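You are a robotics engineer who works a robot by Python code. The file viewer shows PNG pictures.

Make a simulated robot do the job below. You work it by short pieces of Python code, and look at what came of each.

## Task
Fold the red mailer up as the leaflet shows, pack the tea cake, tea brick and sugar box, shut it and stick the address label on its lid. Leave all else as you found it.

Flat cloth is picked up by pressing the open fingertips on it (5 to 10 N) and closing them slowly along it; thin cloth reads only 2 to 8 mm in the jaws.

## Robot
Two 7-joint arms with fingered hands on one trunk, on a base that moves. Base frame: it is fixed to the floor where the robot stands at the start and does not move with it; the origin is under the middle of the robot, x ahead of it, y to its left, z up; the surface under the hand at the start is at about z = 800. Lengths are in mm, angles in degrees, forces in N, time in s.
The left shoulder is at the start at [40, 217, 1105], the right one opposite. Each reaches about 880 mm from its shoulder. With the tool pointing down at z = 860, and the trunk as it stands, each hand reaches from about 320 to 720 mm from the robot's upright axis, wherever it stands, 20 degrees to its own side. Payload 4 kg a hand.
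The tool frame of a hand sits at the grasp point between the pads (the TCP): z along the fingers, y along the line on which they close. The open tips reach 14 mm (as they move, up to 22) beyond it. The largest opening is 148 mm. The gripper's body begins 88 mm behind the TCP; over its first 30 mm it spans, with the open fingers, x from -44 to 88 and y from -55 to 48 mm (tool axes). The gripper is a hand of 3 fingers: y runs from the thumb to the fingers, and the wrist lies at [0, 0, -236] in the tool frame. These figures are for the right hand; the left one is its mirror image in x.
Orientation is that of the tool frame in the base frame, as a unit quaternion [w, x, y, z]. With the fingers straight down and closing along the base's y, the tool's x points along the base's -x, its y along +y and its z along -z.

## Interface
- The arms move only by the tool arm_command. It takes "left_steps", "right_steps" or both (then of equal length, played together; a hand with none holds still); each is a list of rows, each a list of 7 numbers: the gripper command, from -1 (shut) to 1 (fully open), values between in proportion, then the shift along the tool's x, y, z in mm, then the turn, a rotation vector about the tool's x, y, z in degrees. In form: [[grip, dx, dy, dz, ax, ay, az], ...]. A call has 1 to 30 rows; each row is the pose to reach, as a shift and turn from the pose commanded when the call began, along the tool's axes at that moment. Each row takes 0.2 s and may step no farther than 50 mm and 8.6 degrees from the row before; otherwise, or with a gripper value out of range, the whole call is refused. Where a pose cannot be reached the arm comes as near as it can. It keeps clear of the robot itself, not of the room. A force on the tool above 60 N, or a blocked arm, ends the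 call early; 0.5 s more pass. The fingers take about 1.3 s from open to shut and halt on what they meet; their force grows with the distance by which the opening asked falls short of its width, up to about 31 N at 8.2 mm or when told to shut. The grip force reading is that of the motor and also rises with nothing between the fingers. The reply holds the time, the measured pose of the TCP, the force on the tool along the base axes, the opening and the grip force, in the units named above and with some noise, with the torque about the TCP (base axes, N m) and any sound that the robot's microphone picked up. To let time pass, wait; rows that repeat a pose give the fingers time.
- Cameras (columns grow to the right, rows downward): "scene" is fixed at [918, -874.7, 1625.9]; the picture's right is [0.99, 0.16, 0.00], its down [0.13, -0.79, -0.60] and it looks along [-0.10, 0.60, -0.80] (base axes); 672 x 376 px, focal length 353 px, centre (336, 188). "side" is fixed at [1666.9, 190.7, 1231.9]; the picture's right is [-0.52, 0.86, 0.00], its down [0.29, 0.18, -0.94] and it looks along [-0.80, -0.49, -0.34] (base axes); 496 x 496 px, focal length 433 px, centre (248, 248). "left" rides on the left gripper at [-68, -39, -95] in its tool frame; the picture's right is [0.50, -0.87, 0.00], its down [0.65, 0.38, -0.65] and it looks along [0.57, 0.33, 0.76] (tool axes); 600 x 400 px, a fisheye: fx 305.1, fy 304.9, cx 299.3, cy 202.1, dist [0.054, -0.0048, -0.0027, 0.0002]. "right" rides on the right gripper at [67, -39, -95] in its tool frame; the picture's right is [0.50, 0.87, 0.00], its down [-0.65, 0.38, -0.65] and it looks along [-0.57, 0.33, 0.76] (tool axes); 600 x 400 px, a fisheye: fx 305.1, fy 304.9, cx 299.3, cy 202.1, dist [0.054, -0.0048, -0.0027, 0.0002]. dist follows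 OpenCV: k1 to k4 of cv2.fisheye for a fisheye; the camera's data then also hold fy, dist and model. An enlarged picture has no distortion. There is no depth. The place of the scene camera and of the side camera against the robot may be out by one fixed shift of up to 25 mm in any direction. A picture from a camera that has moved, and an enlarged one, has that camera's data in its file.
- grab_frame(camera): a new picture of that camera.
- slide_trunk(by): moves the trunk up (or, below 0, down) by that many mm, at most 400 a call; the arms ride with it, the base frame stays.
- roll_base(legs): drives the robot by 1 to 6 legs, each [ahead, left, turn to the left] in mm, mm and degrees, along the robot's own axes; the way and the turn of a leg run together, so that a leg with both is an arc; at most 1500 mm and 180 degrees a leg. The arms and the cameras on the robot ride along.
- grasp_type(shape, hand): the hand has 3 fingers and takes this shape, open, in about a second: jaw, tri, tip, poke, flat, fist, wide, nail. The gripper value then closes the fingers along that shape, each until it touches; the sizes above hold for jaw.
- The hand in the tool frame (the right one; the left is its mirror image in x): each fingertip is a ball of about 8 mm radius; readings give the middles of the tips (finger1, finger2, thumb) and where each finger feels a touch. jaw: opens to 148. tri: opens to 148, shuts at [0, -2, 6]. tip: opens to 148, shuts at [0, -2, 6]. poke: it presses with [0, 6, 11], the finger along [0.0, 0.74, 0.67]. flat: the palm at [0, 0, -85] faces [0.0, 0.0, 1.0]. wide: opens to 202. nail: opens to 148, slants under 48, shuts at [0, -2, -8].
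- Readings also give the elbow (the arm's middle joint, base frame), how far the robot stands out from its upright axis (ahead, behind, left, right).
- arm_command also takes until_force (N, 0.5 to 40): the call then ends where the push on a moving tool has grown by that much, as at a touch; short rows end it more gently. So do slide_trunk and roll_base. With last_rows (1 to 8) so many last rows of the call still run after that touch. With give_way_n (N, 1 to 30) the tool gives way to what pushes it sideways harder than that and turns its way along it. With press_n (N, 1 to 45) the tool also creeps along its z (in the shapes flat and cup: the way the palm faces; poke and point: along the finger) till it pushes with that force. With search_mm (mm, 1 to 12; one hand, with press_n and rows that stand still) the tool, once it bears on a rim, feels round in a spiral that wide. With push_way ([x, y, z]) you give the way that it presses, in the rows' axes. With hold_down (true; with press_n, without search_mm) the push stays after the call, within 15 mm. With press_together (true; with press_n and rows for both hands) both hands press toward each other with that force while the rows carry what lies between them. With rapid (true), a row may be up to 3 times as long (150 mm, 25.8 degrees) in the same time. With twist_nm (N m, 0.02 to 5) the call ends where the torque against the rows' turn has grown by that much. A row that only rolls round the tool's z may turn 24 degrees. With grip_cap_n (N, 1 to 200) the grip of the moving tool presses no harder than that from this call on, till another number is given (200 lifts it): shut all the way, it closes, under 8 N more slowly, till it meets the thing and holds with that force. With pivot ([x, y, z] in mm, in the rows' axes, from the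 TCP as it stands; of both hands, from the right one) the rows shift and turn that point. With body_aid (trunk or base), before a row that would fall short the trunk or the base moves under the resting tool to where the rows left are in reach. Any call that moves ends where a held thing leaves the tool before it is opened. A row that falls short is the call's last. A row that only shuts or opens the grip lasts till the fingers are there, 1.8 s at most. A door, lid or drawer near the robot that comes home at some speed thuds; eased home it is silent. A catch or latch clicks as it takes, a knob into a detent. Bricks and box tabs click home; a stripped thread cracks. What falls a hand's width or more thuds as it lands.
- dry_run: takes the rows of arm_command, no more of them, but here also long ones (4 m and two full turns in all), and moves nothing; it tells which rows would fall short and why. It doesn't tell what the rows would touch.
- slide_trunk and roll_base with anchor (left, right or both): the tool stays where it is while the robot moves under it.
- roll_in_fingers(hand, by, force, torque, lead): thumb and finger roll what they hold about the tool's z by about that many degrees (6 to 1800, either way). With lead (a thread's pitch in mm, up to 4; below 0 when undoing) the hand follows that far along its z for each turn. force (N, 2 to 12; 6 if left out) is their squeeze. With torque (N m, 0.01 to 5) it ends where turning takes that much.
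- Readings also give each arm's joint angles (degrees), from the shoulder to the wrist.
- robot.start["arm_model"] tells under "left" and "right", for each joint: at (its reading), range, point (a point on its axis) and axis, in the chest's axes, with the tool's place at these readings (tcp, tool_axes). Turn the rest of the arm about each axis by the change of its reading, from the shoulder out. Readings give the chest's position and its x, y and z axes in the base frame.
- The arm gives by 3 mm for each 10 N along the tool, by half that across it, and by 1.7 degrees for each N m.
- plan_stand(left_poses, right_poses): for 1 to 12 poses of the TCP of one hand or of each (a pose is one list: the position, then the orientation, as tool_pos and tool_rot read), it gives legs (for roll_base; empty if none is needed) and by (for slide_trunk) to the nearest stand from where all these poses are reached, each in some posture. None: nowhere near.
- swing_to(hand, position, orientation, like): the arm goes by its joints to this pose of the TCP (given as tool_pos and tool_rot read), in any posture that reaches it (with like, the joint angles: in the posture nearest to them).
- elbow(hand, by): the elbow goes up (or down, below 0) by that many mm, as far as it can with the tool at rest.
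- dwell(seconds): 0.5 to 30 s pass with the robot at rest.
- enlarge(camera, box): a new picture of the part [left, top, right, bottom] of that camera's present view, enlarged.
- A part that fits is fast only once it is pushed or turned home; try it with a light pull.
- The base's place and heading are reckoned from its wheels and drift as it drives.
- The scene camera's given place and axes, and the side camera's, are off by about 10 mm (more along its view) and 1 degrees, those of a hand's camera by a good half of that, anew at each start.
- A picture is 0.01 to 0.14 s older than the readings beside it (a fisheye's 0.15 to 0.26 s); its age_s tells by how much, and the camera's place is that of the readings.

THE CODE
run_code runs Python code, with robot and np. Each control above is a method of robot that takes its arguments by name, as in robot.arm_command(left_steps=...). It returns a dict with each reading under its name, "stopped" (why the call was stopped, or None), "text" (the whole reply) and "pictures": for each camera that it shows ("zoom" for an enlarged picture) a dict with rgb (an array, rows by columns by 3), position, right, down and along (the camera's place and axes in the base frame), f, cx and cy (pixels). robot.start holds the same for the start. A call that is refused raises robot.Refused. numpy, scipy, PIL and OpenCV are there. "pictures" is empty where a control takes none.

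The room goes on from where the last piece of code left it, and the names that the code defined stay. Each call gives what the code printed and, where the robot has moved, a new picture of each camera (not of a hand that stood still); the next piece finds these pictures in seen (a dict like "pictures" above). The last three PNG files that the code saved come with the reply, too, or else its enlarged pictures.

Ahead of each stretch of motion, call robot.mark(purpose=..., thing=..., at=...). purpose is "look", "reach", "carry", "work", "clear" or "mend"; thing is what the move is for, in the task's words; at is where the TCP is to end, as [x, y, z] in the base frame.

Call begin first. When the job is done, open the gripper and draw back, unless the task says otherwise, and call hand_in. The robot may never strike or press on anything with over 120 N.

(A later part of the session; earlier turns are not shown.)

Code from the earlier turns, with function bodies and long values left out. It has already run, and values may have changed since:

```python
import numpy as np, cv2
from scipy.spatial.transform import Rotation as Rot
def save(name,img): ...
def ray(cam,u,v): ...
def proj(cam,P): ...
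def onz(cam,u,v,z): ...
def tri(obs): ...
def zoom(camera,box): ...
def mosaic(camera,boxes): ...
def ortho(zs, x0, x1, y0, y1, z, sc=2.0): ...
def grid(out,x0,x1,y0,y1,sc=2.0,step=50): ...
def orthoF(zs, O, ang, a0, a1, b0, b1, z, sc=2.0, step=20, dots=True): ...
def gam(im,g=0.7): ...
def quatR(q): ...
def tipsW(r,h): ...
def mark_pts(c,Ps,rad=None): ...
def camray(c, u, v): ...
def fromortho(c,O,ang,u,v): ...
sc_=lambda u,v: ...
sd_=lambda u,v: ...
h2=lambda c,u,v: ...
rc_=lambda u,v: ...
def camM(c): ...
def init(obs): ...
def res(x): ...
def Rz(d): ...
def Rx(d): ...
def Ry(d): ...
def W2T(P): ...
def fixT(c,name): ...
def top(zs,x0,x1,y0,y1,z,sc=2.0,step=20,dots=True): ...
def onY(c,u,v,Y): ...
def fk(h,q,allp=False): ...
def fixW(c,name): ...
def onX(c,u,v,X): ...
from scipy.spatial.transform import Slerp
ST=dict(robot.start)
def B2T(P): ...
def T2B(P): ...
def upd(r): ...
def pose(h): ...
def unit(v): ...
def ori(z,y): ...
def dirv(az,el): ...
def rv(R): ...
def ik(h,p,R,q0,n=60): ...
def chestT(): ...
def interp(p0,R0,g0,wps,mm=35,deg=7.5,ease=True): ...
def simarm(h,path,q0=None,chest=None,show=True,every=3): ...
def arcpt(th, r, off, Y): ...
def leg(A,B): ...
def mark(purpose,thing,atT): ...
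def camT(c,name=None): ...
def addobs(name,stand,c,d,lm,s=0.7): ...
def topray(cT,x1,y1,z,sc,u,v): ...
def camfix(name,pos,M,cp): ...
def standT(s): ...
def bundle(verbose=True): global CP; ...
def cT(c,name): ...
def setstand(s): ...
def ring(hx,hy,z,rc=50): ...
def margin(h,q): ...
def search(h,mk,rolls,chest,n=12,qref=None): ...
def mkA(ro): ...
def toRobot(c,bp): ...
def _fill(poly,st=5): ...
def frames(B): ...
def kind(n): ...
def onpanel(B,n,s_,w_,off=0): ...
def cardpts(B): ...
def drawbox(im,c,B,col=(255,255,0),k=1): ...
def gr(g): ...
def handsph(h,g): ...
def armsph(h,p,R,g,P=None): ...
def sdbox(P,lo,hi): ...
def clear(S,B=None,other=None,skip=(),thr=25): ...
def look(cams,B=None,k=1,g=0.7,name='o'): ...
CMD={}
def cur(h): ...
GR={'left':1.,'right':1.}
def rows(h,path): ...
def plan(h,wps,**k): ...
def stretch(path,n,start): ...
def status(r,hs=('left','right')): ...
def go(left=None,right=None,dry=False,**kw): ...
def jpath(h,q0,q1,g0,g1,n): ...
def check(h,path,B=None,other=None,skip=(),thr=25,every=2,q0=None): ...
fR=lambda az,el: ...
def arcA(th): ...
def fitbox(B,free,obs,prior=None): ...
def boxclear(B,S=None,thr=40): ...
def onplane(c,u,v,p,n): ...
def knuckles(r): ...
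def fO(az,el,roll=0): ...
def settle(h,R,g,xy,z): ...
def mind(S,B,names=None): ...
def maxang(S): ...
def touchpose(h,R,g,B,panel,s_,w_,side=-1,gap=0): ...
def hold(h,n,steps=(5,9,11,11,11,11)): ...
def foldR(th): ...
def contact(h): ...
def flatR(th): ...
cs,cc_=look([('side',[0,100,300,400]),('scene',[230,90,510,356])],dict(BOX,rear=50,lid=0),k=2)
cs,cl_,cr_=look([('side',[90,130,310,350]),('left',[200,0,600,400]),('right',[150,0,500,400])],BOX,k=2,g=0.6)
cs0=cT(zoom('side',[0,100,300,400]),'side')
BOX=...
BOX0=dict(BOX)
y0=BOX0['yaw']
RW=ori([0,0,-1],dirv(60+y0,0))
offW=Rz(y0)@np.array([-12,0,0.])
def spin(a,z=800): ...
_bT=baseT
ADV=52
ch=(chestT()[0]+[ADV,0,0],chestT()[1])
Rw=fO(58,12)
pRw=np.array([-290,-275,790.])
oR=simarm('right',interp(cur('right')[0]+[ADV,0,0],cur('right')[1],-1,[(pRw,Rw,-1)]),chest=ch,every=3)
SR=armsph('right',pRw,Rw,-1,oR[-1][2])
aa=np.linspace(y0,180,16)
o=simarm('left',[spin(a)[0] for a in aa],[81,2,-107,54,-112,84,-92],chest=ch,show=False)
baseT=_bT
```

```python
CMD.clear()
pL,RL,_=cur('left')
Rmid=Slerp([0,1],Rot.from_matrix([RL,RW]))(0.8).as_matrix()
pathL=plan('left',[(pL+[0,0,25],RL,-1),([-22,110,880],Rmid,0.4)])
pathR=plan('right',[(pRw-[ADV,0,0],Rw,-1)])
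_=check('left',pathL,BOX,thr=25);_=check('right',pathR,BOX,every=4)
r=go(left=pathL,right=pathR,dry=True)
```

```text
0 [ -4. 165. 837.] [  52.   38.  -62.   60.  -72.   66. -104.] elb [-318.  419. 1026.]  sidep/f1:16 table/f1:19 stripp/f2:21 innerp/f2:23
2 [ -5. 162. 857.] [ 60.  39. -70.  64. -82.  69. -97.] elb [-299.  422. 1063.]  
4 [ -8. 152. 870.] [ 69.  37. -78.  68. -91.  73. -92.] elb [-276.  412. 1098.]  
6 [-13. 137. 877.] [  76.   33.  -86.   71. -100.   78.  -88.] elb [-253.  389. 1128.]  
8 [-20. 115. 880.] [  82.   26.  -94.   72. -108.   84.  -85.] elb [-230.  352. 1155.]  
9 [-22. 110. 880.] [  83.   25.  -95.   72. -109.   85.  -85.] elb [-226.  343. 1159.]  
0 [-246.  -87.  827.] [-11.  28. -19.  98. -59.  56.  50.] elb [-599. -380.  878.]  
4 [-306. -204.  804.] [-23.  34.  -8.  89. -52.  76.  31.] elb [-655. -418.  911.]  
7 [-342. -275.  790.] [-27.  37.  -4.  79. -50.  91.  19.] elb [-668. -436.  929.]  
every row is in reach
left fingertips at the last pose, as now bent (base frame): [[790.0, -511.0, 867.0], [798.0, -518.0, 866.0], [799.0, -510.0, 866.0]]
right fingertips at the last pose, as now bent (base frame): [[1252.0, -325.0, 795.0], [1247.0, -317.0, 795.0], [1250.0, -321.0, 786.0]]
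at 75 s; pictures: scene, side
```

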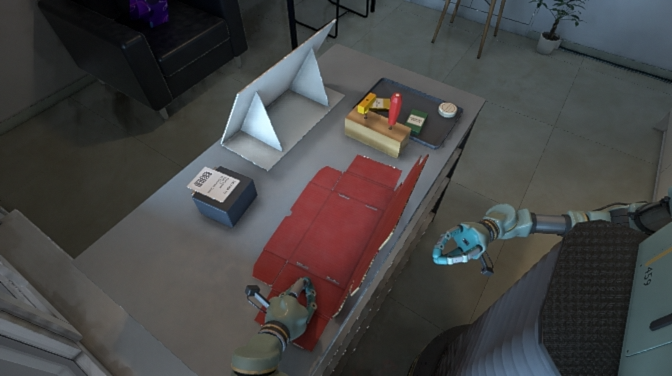

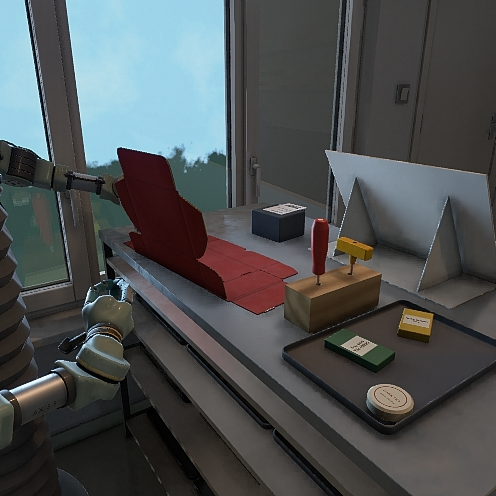

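```python
mark('reach','red mailer',spin(y0)[0][0])
r=go(left=pathL,right=pathR)
r=upd(robot.roll_base(legs=[[51,0,0]]));CMD.clear();print(r['stopped'],baseT())
r=upd(robot.grasp_type(shape='wide',hand='left'));GR['left']=1.;CMD.clear();print(ST['left_fingertips'],ST['left_width'])
p,R,g=spin(y0)[0]
path=plan('left',[(p+[10,15,45],R,1),(p+[3,0,18],R,1)])
r=go(left=path);print(B2T(tipsW(ST,'left')))
cs,cl_,cc_=look([('side',[60,110,320,370]),('left',None),('scene',[230,90,510,356])],BOX,k=2,g=0.6)
```

```text
t=78.5 stopped: None [] {}
  left p [-21.2 107.6 870.9] z [ -0. -21. -98.] F [-0.5  0.3 -0.5] M [-0.03, -0.0, -0.02] w 101.1 gf 0.1 q [  82.   25.  -96.   74. -110.   84.  -84.] elb [-225.  345. 1158.]
  right p [-340.4 -277.8  790. ] z [52. 83. 20.] F [-0.3  0.1 -0.3] M [-0.01, 0.04, -0.01] w 0.1 gf 31.3 q [-27.  38.  -4.  80. -50.  91.  19.] elb [-670. -440.  931.]
None [-553.5   -2.2    0.2]
[[-94.9, 56.2, -11.1], [95.2, 55.2, -11.8], [-0.1, -107.0, -11.2]] 188.6
t=82.8 stopped: None [] {}
  left p [  0.5   4.2 814.7] z [  -0.    0. -100.] F [ 0.  -0.1 -0.7] M [0.01, -0.02, -0.01] w 202.0 gf 0.1 q [  81.    6. -104.   67. -118.   86.  -76.] elb [-153.  226. 1138.]
[[110.5  18.3 826.8]
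 [-66.   91.9 826.7]
 [-41.1 -96.1 827.9]]
at 83 s; pictures: scene, right, left, side, o0.png, o1.png, o2.png
```

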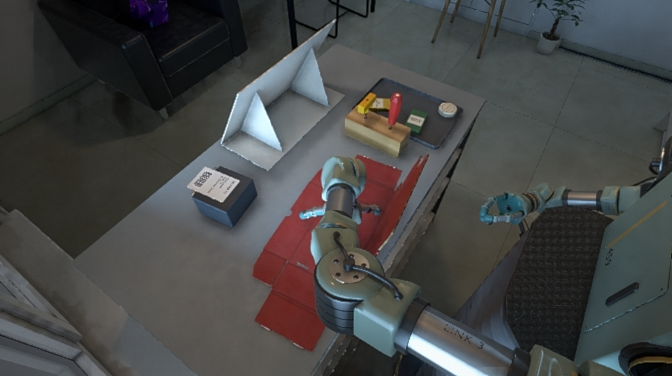

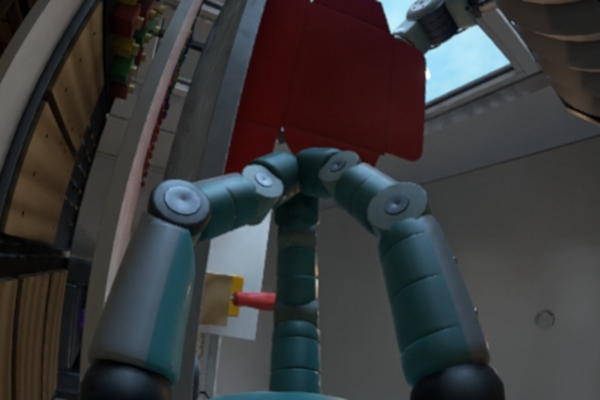

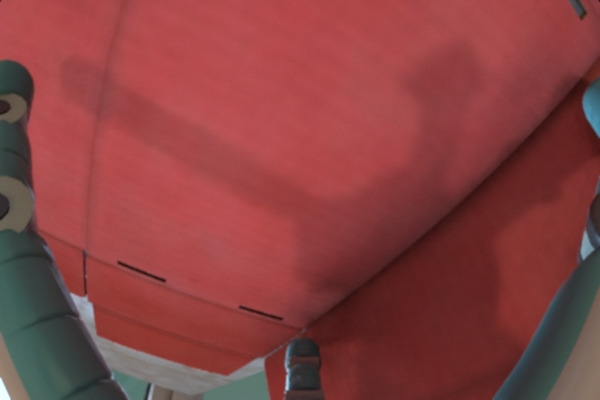

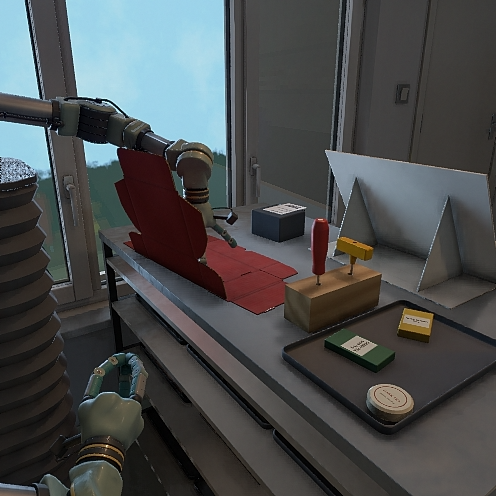

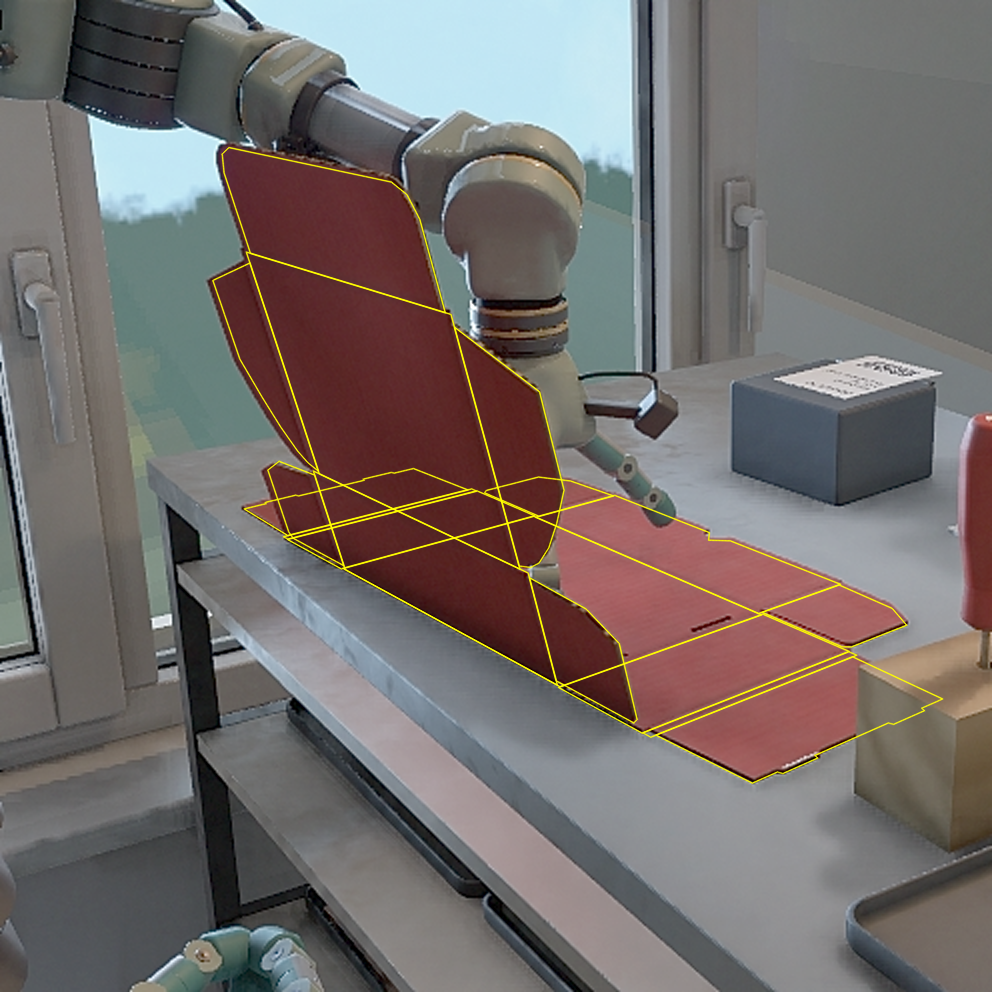

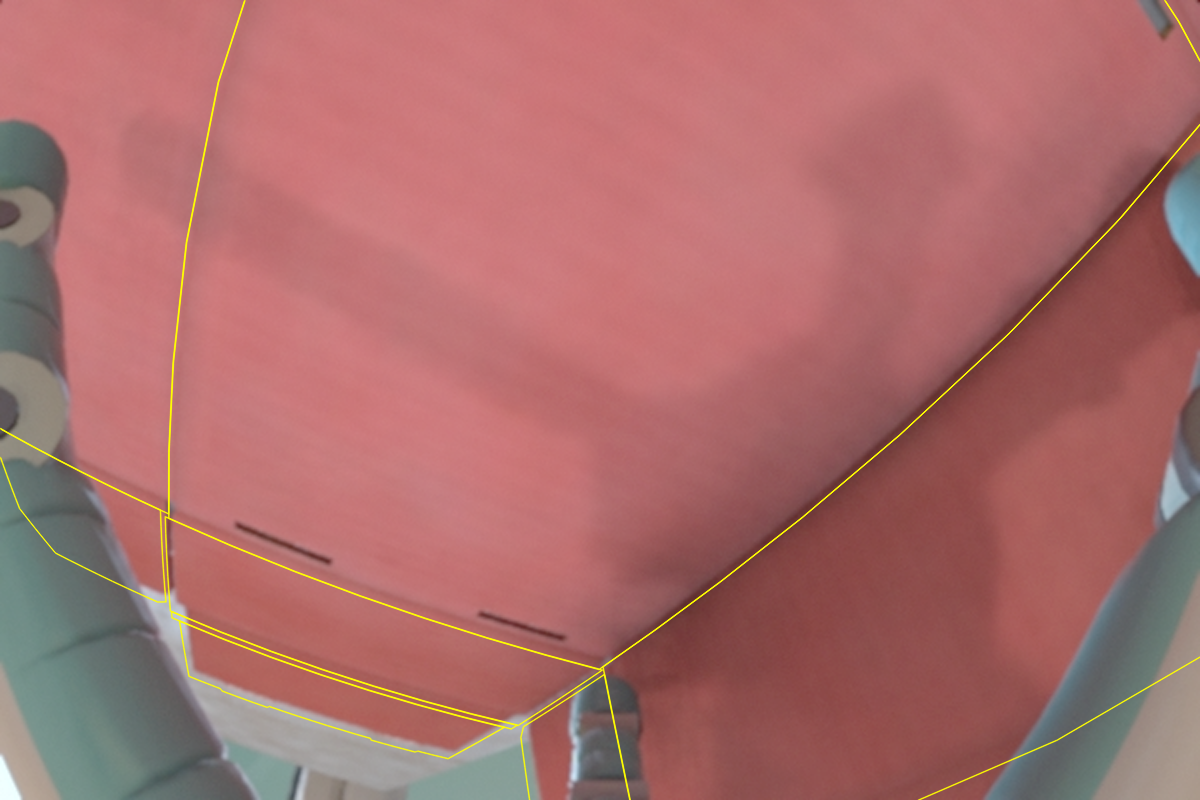

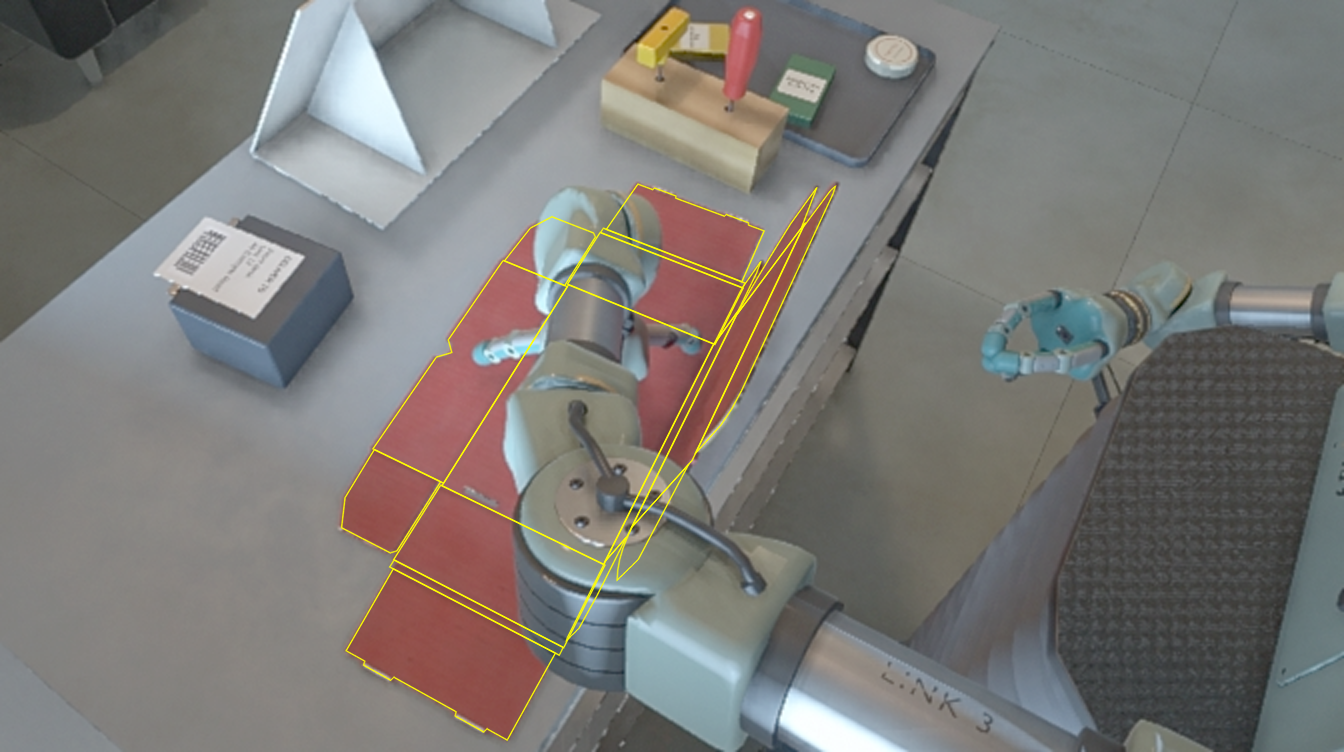

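```python
mark('carry','red mailer',spin(180)[0][0])
p,R,g=cur('left');pt=spin(y0)[0][0]
r=go(left=[(np.array([pt[0]+1,pt[1],p[2]-d]),R,1) for d in(6,11,14,14,14)],press_n=12,hold_down=True)
zW=pose('left')[0][2]
path=[spin(y0+a,zW)[0] for a in(3,8,15,22,29,36,42,45)]
r=go(left=path,press_n=12,hold_down=True)
cs,cc_=look([('side',[60,110,320,370]),('scene',[230,90,510,356])],spin(y0+45)[1],k=2,g=0.6)
```

```text
t=84.4 stopped: None [] {'left_touch': [[-96.8, 55.2, -7.0], [96.4, 55.5, -7.1], [-0.9, -109.1, -7.9]]}
  left p [ -2.4   3.  795.9] z [  -0.    1. -100.] F [-0.9  1.2 15. ] M [0.25, 0.13, 0.07] w 202.0 gf 0.0 q [  79.    5. -105.   64. -118.   85.  -76.] elb [-154.  218. 1126.]
t=86.7 stopped: None [] {'left_touch': [[-96.9, 55.7, -7.3], [99.5, 55.2, -8.0], [0.1, -108.8, -6.4]]}
  left p [-37.8  -3.9 795.7] z [  -1.    0. -100.] F [ 2.1  1.3 11.7] M [0.21, 0.05, -0.38] w 201.9 gf 0.2 q [  76.    8. -100.   75. -126.   89.  -26.] elb [-159.  236. 1111.]
at 87 s; pictures: scene, left, side, o0.png, o1.png
```

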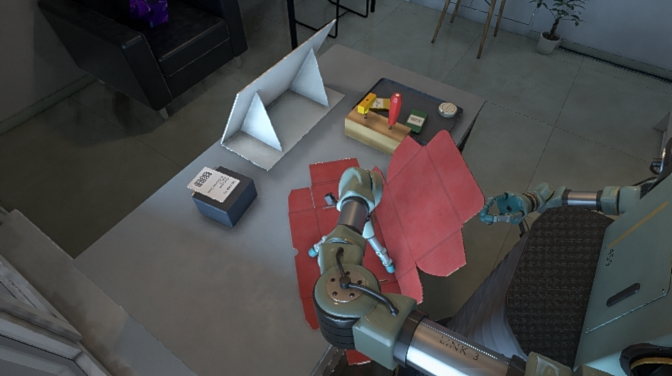

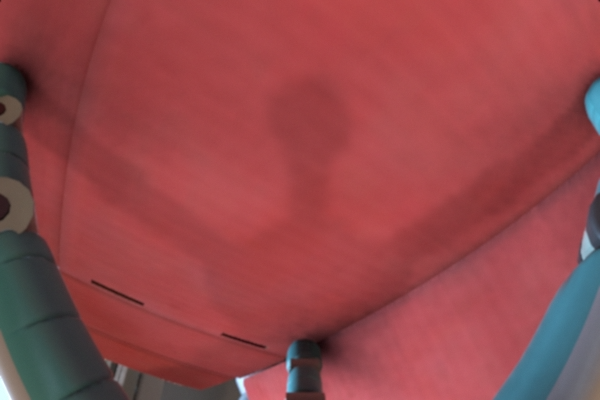

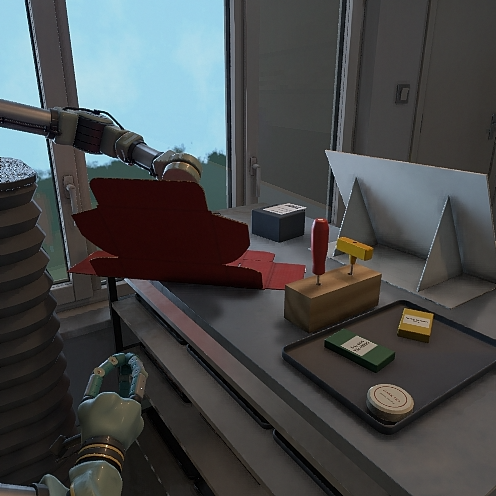

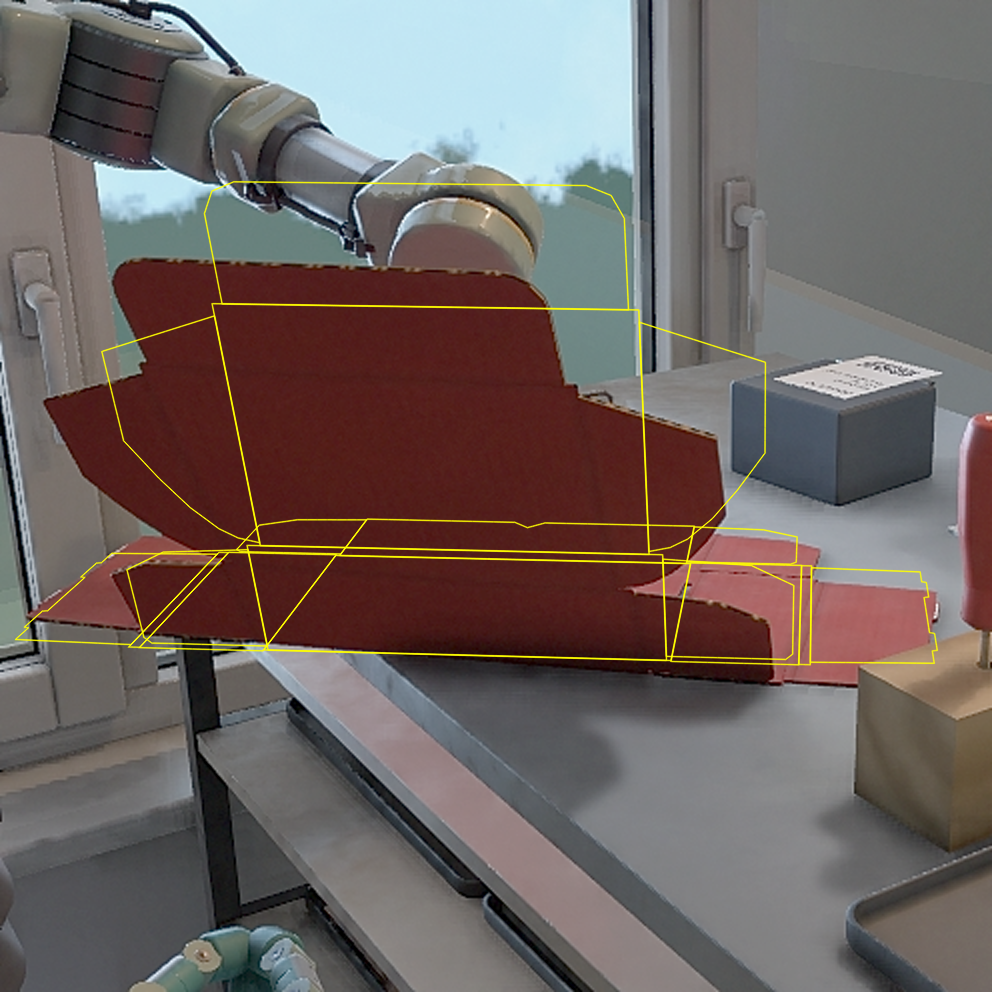

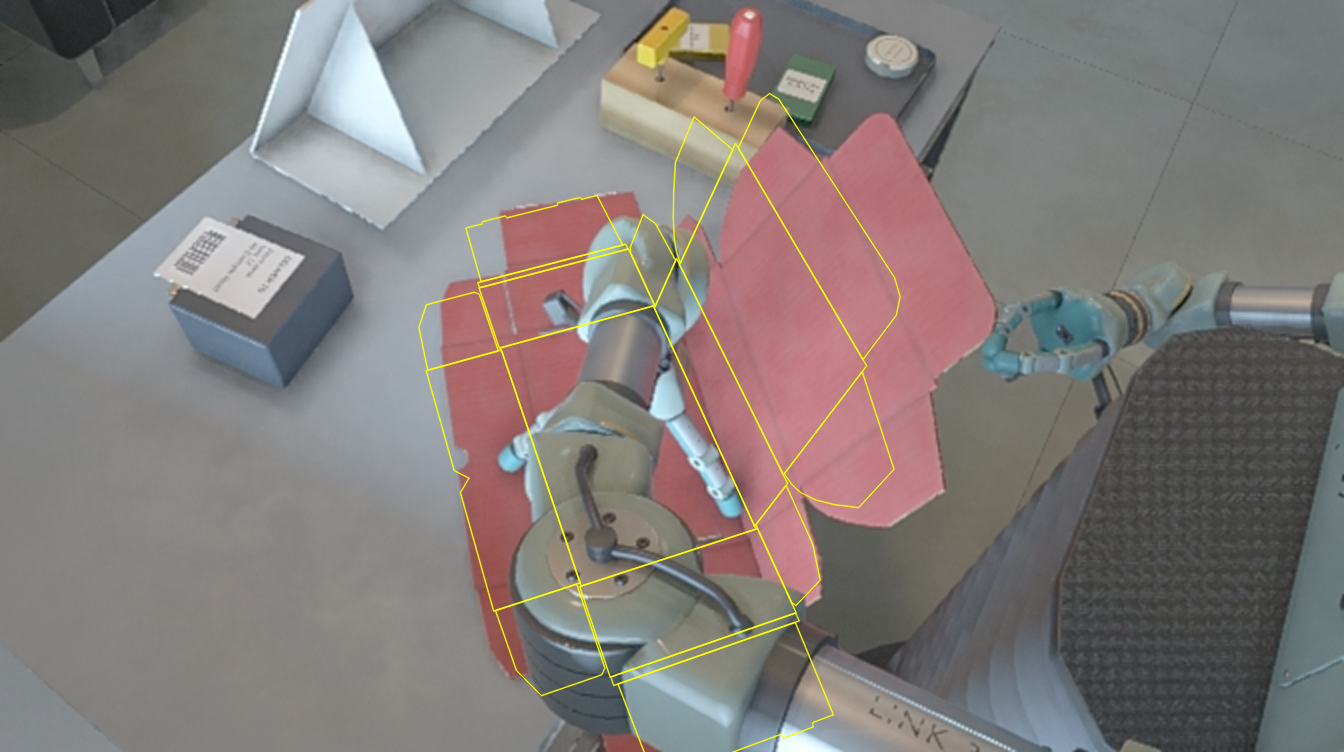

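```python
B=spin(y0+38)[1]
BOX=fitbox(dict(B,rear=48),['x','y','yaw','rear'],[(cs,44/2,399/2,'dustp',65,123),(cs,716/2,437/2,'dustm',65,123),(cs,577/2,385/2,'lid',152,-111),(cs,141/2,365/2,'lid',152,111),(cs,25/2,618/2,'innerp',72.5,-72.5),(cc_,500/2,212/2,'innerm',72.5,72.5),(cc_,634/2,192/2,'innerm',72.5,-72.5),(cc_,944/2,491/2,'dustp',65,123),(cc_,779/2,128/2,'dustm',65,123),(cc_,706/2,538/2,'base',-41.5,115.7)])
pL,RL=pose('left');print((B2T(tipsW(ST,'left'))-[BOX['x'],BOX['y'],0])@Rz(BOX['yaw']))
BOX1=dict(BOX);y1=BOX['yaw'];off1=pL-[BOX['x'],BOX['y'],0];R1=RL
def spin(a):
    c=np.array([np.interp(a,[y1,68,118,182],[BOX1['x'],-43,-45,-78]),np.interp(a,[y1,68,118,182],[BOX1['y'],5,5,20]),0])
    return (c+Rz(a-y1)@off1,Rz(a-y1)@R1,1.),dict(BOX1,x=c[0],y=c[1],yaw=a)
for a in np.linspace(y1,182,10):print(round(a),boxclear(spin(a)[1]))
```

```text
{'x': np.float64(-34.1), 'y': np.float64(-1.6), 'yaw': np.float64(45.0), 'rear': np.float64(61.9)} res [0.7 0.1 1.  0.8 1.7 0.7 0.1 1.3 0.1 1.9]
[[106.9  12.4 808.9]
 [-69.6  90.3 809.3]
 [-48.3 -98.3 808.7]]
45 
60 innerp-column:31
75 innerp-column:18 innerm-disp:21
91 innerp-column:23 innerm-disp:20
106 innerp-column:17 innerm-disp:16
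121 innerp-column:26 innerm-disp:28
136 
152 
167 
182
at 87 s; pictures: none, as the robot has not moved
```

```python
n=21;w=np.ones(n);w[0]=.5;w[-1]=.35;w[-2]=.75;aa=y1+np.cumsum(w)/w.sum()*(182-y1)
r=go(left=[spin(a)[0] for a in aa],press_n=12,hold_down=True)
cs,cc_=look([('side',[40,110,320,370]),('scene',[230,90,510,356])],spin(180)[1],k=2,g=0.6)
```

```text
t=91.5 stopped: None [] {'left_touch': [[-94.5, 56.0, -5.6], [99.9, 55.8, -8.3], [0.1, -109.6, -8.7]]}
  left p [-73.7  16.9 795.6] z [   1.   -1. -100.] F [ 1.6 -0.9 11. ] M [0.13, -0.06, -0.48] w 201.5 gf 0.1 q [  62.   14.  -80.   88. -154.  110.  104.] elb [-192.  274. 1040.]
at 92 s; pictures: scene, left, side, o0.png, o1.png
```

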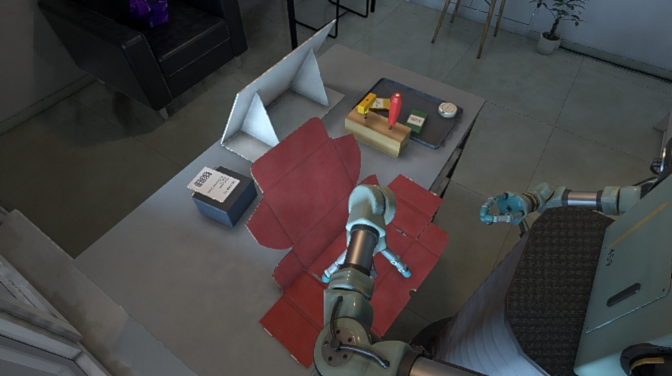

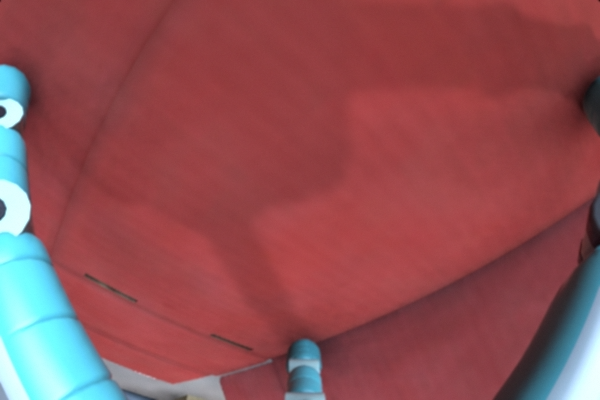

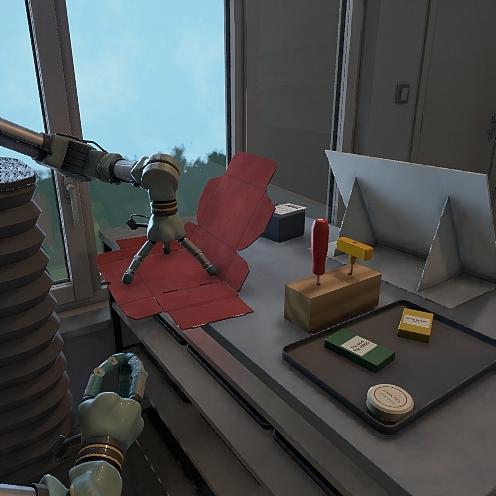

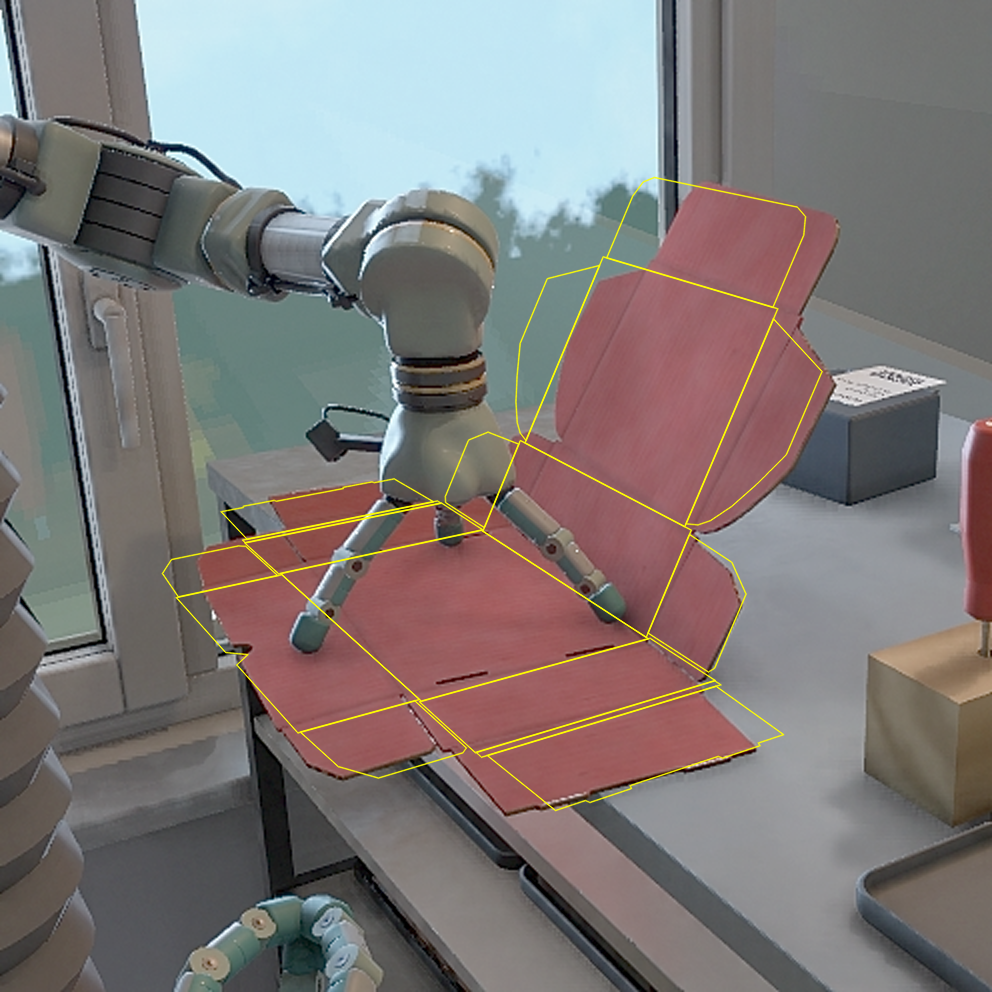

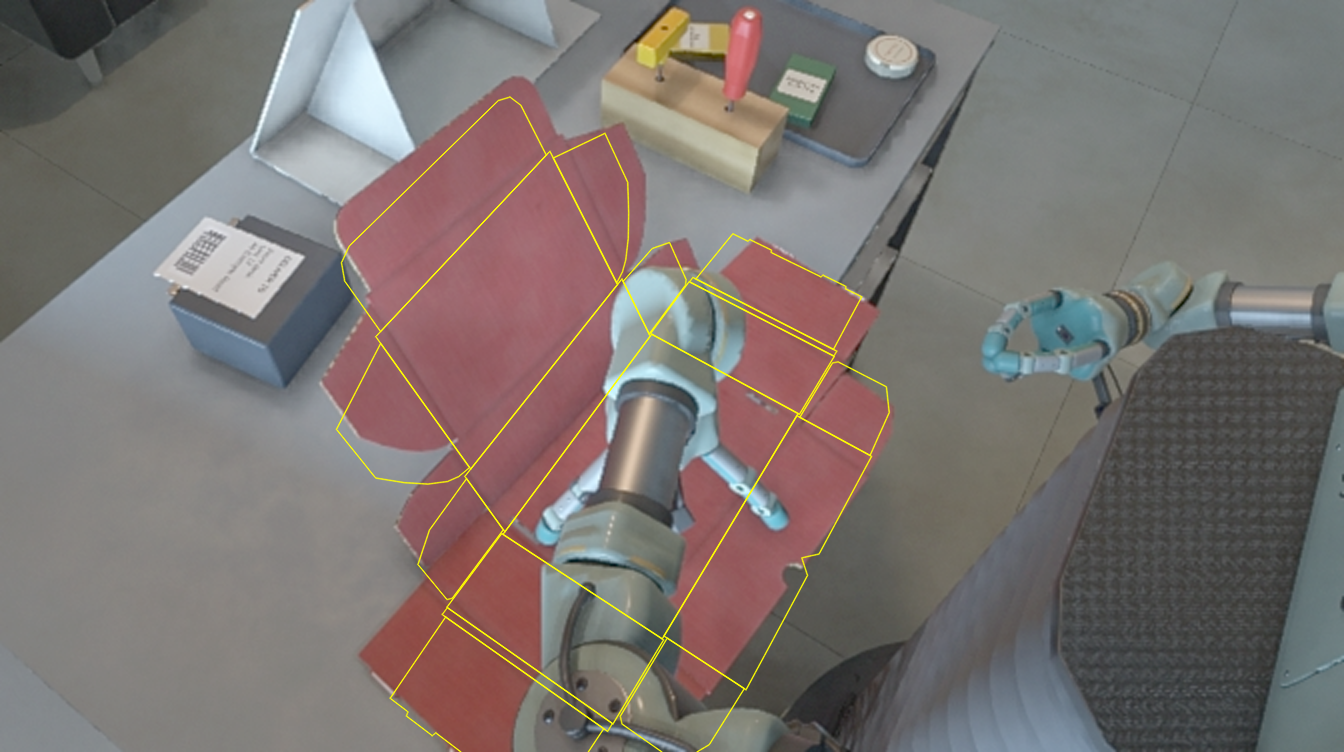

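```python
BOX=fitbox(dict(spin(170)[1],rear=58),['x','y','yaw','rear'],[(cs,507/2,813/2,'innerp',72.5,72.5),(cs,756/2,749/2,'innerp',72.5,-72.5),(cs,462/2,678/2,'base',41.5,115.7),(cs,591/2,652/2,'base',-41.5,115.7),(cs,835/2,380/2,'dustp',65,123),(cs,801/2,320/2,'lid',152,111),(cs,641/2,267/2,'lid',152,-111),(cc_,358/2,655/2,'innerm',72.5,-72.5),(cc_,880/2,312/2,'innerp',72.5,72.5),(cc_,623/2,124/2,'dustp',65,123),(cc_,321/2,383/2,'dustm',65,123),(cc_,762/2,402/2,'base',41.5,115.7)])
print((B2T(tipsW(ST,'left'))-[BOX['x'],BOX['y'],0])@Rz(BOX['yaw']))
for n in('sidep','innerp','sidem','innerm'):print(n,onpanel(BOX,n,72,73))
```

```text
{'x': np.float64(-68.6), 'y': np.float64(18.3), 'yaw': np.float64(173.5), 'rear': np.float64(60.1)} res [1.1 0.9 1.5 0.8 3.1 1.7 6.8 1.7 1.7 0.6 2.6 1.9]
[[ 111.5   29.7  807.8]
 [ -72.5   81.9  808.6]
 [ -24.3 -102.7  808.8]]
sidep [-163.  -166.   801.5]
innerp [-172.3 -247.1  801.5]
sidem [-119.3  219.   801.5]
innerm [-110.1  300.1  801.5]
at 92 s; pictures: none, as the robot has not moved
```

```python
pL,RL=pose('left');off1=pL-[BOX['x'],BOX['y'],0];c0=np.array([BOX['x'],BOX['y'],0]);c1=np.array([-86,20,0])
path=[(c0+(c1-c0)*t+Rz(8*t)@off1,Rz(8*t)@RL,1.) for t in(.25,.6,.9,1,1)]
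r=go(left=path,press_n=12,hold_down=True)
BOX.update(x=-85,y=20,yaw=180)
cs,cc_=look([('side',[40,110,320,370]),('scene',[230,110,510,376])],BOX,k=2,g=0.6)
```

```text
t=92.8 stopped: None [] {'left_touch': [[-94.4, 54.0, -4.7], [97.0, 55.2, -6.4], [0.1, -108.8, -7.7]]}
  left p [-89.7  19.5 795.7] z [   2.   -1. -100.] F [ 2.1  0.1 12.4] M [0.19, 0.04, -0.43] w 201.5 gf 0.1 q [  60.   15.  -79.   92. -156.  113.  112.] elb [-199.  281. 1030.]
at 93 s; pictures: scene, left, side, o0.png, o1.png
```

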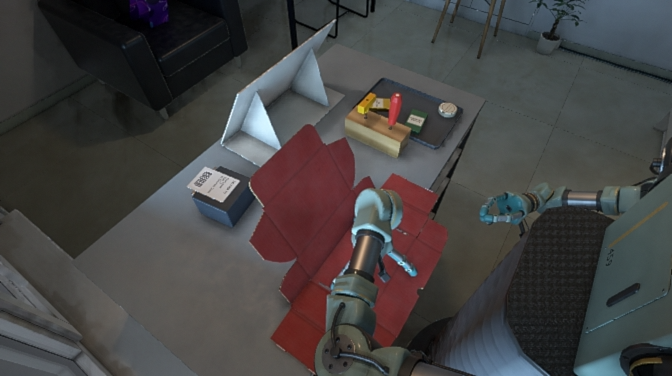

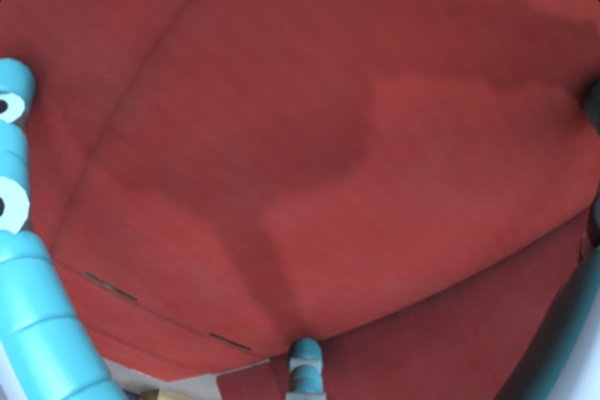

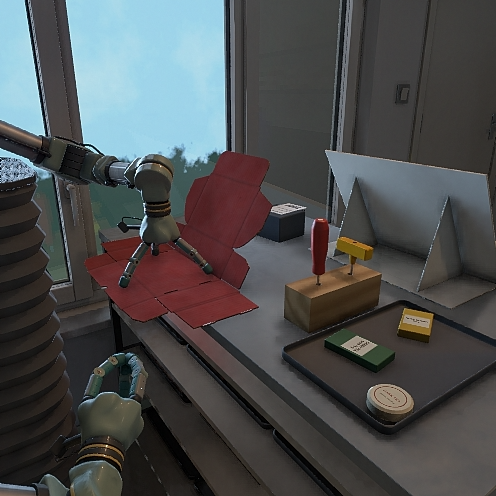

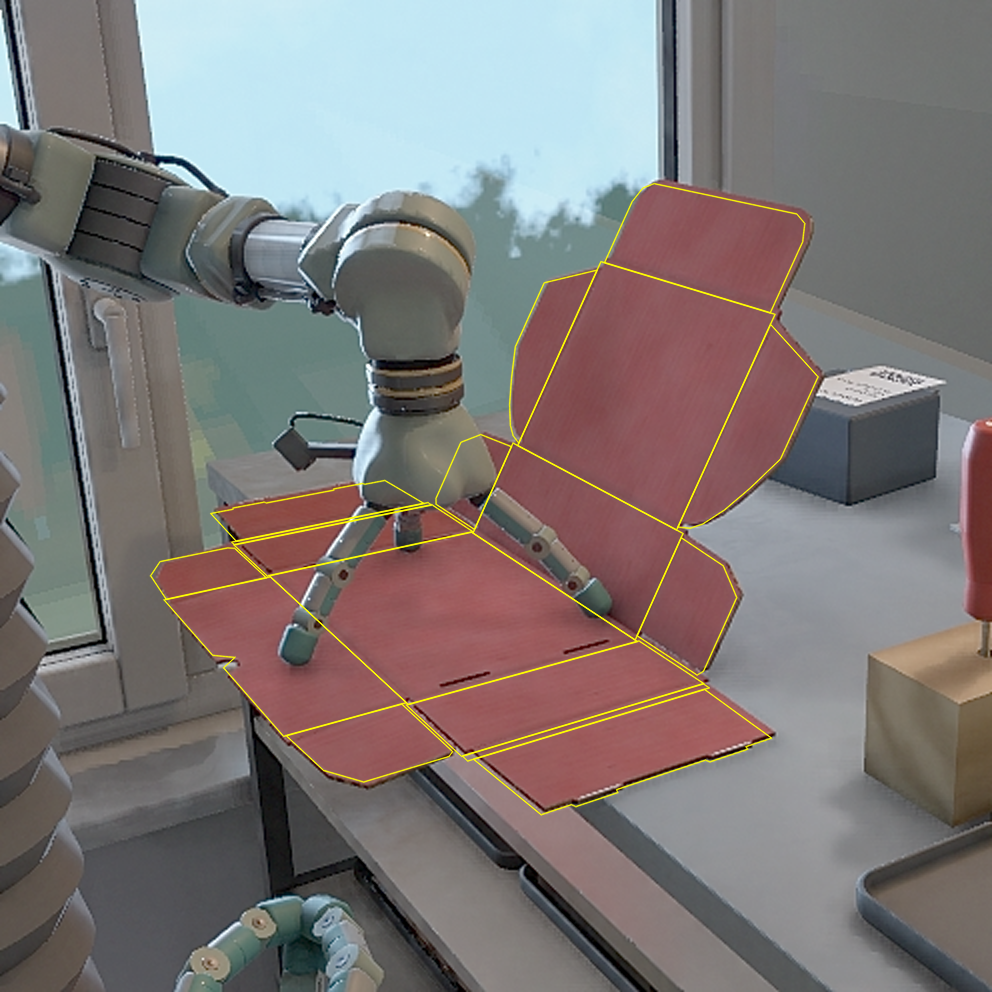

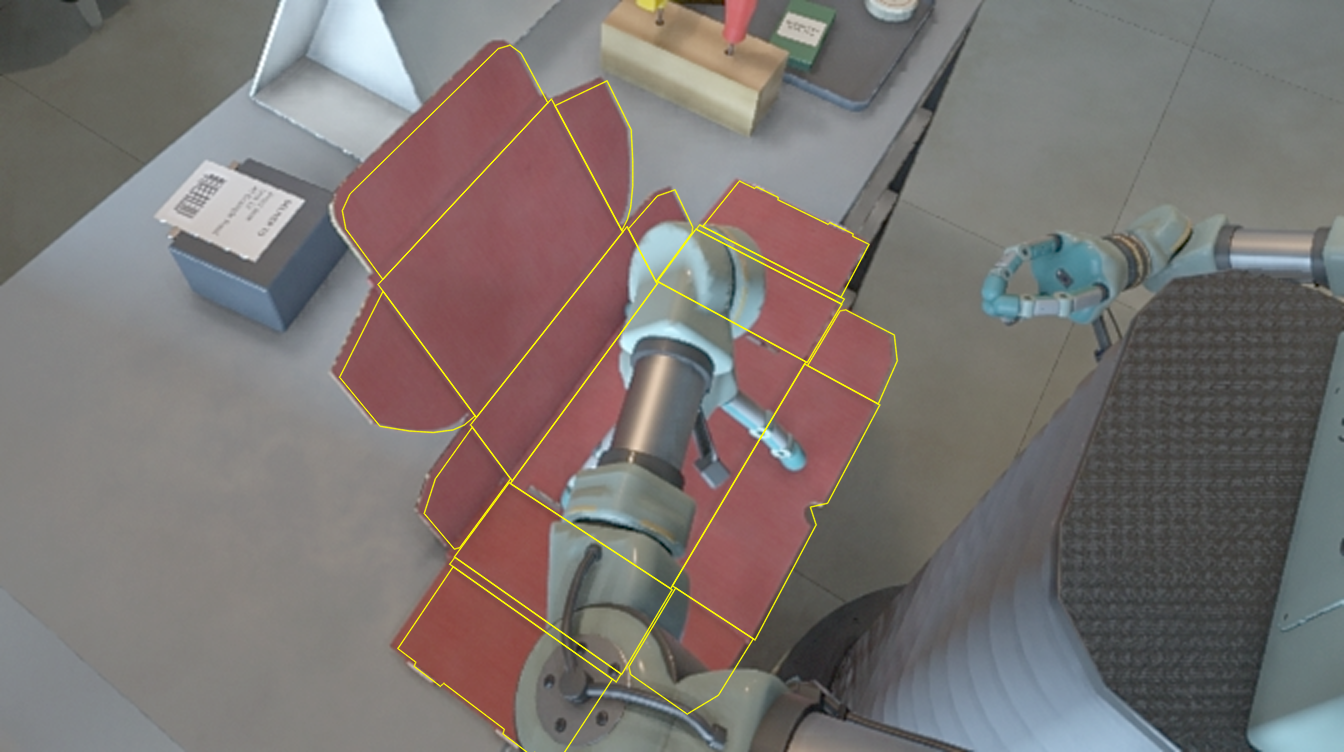

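```python
BOX=fitbox(BOX,['x','y','yaw','rear'],[(cs,543/2,809/2,'innerp',72.5,72.5),(cs,775/2,735/2,'innerp',72.5,-72.5),(cs,466/2,680/2,'base',41.5,115.7),(cs,586/2,647/2,'base',-41.5,115.7),(cs,823/2,375/2,'dustp',65,123),(cc_,391/2,646/2,'innerm',72.5,-72.5),(cc_,868/2,243/2,'innerp',72.5,72.5),(cc_,739/2,180/2,'innerp',72.5,-72.5),(cc_,607/2,78/2,'dustp',65,123),(cc_,331/2,373/2,'dustm',65,123),(cc_,810/2,511/2,'front',63,0)])
pL,RL=pose('left')
path=plan('left',[(pL+[-2,0,20],RL,1),(pL+[0,25,50],Rz(-20)@RL,1)],mm=25)
mark('clear','red mailer',path[-1][0])
r=go(left=path)
if r['stopped']:
    r=go(left=plan('left',[(pL+[0,25,50],Rz(-20)@RL,1)],mm=25))
r=upd(robot.grasp_type(shape='jaw',hand='left'));CMD.clear();GR['left']=1
cs,cc_=look([('side',[40,110,320,370]),('scene',[230,110,510,376])],dict(BOX,rear=77),k=2,g=0.6)
```

```text
{'x': np.float64(-82.2), 'y': np.float64(20.6), 'yaw': np.float64(179.6), 'rear': np.float64(59.9)} res [1.9 1.9 2.3 2.2 1.5 1.4 1.4 1.5 2.6 2.3 5.3]
t=94.3 stopped: None [] {}
  left p [-91.4  44.3 840.5] z [   0.   -1. -100.] F [-0.1  0.   0.3] M [0.02, 0.01, -0.03] w 201.0 gf 0.1 q [  70.   20.  -86.   99. -143.  108.  100.] elb [-182.  314. 1088.]
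at 95 s; pictures: scene, left, side, o0.png, o1.png
```

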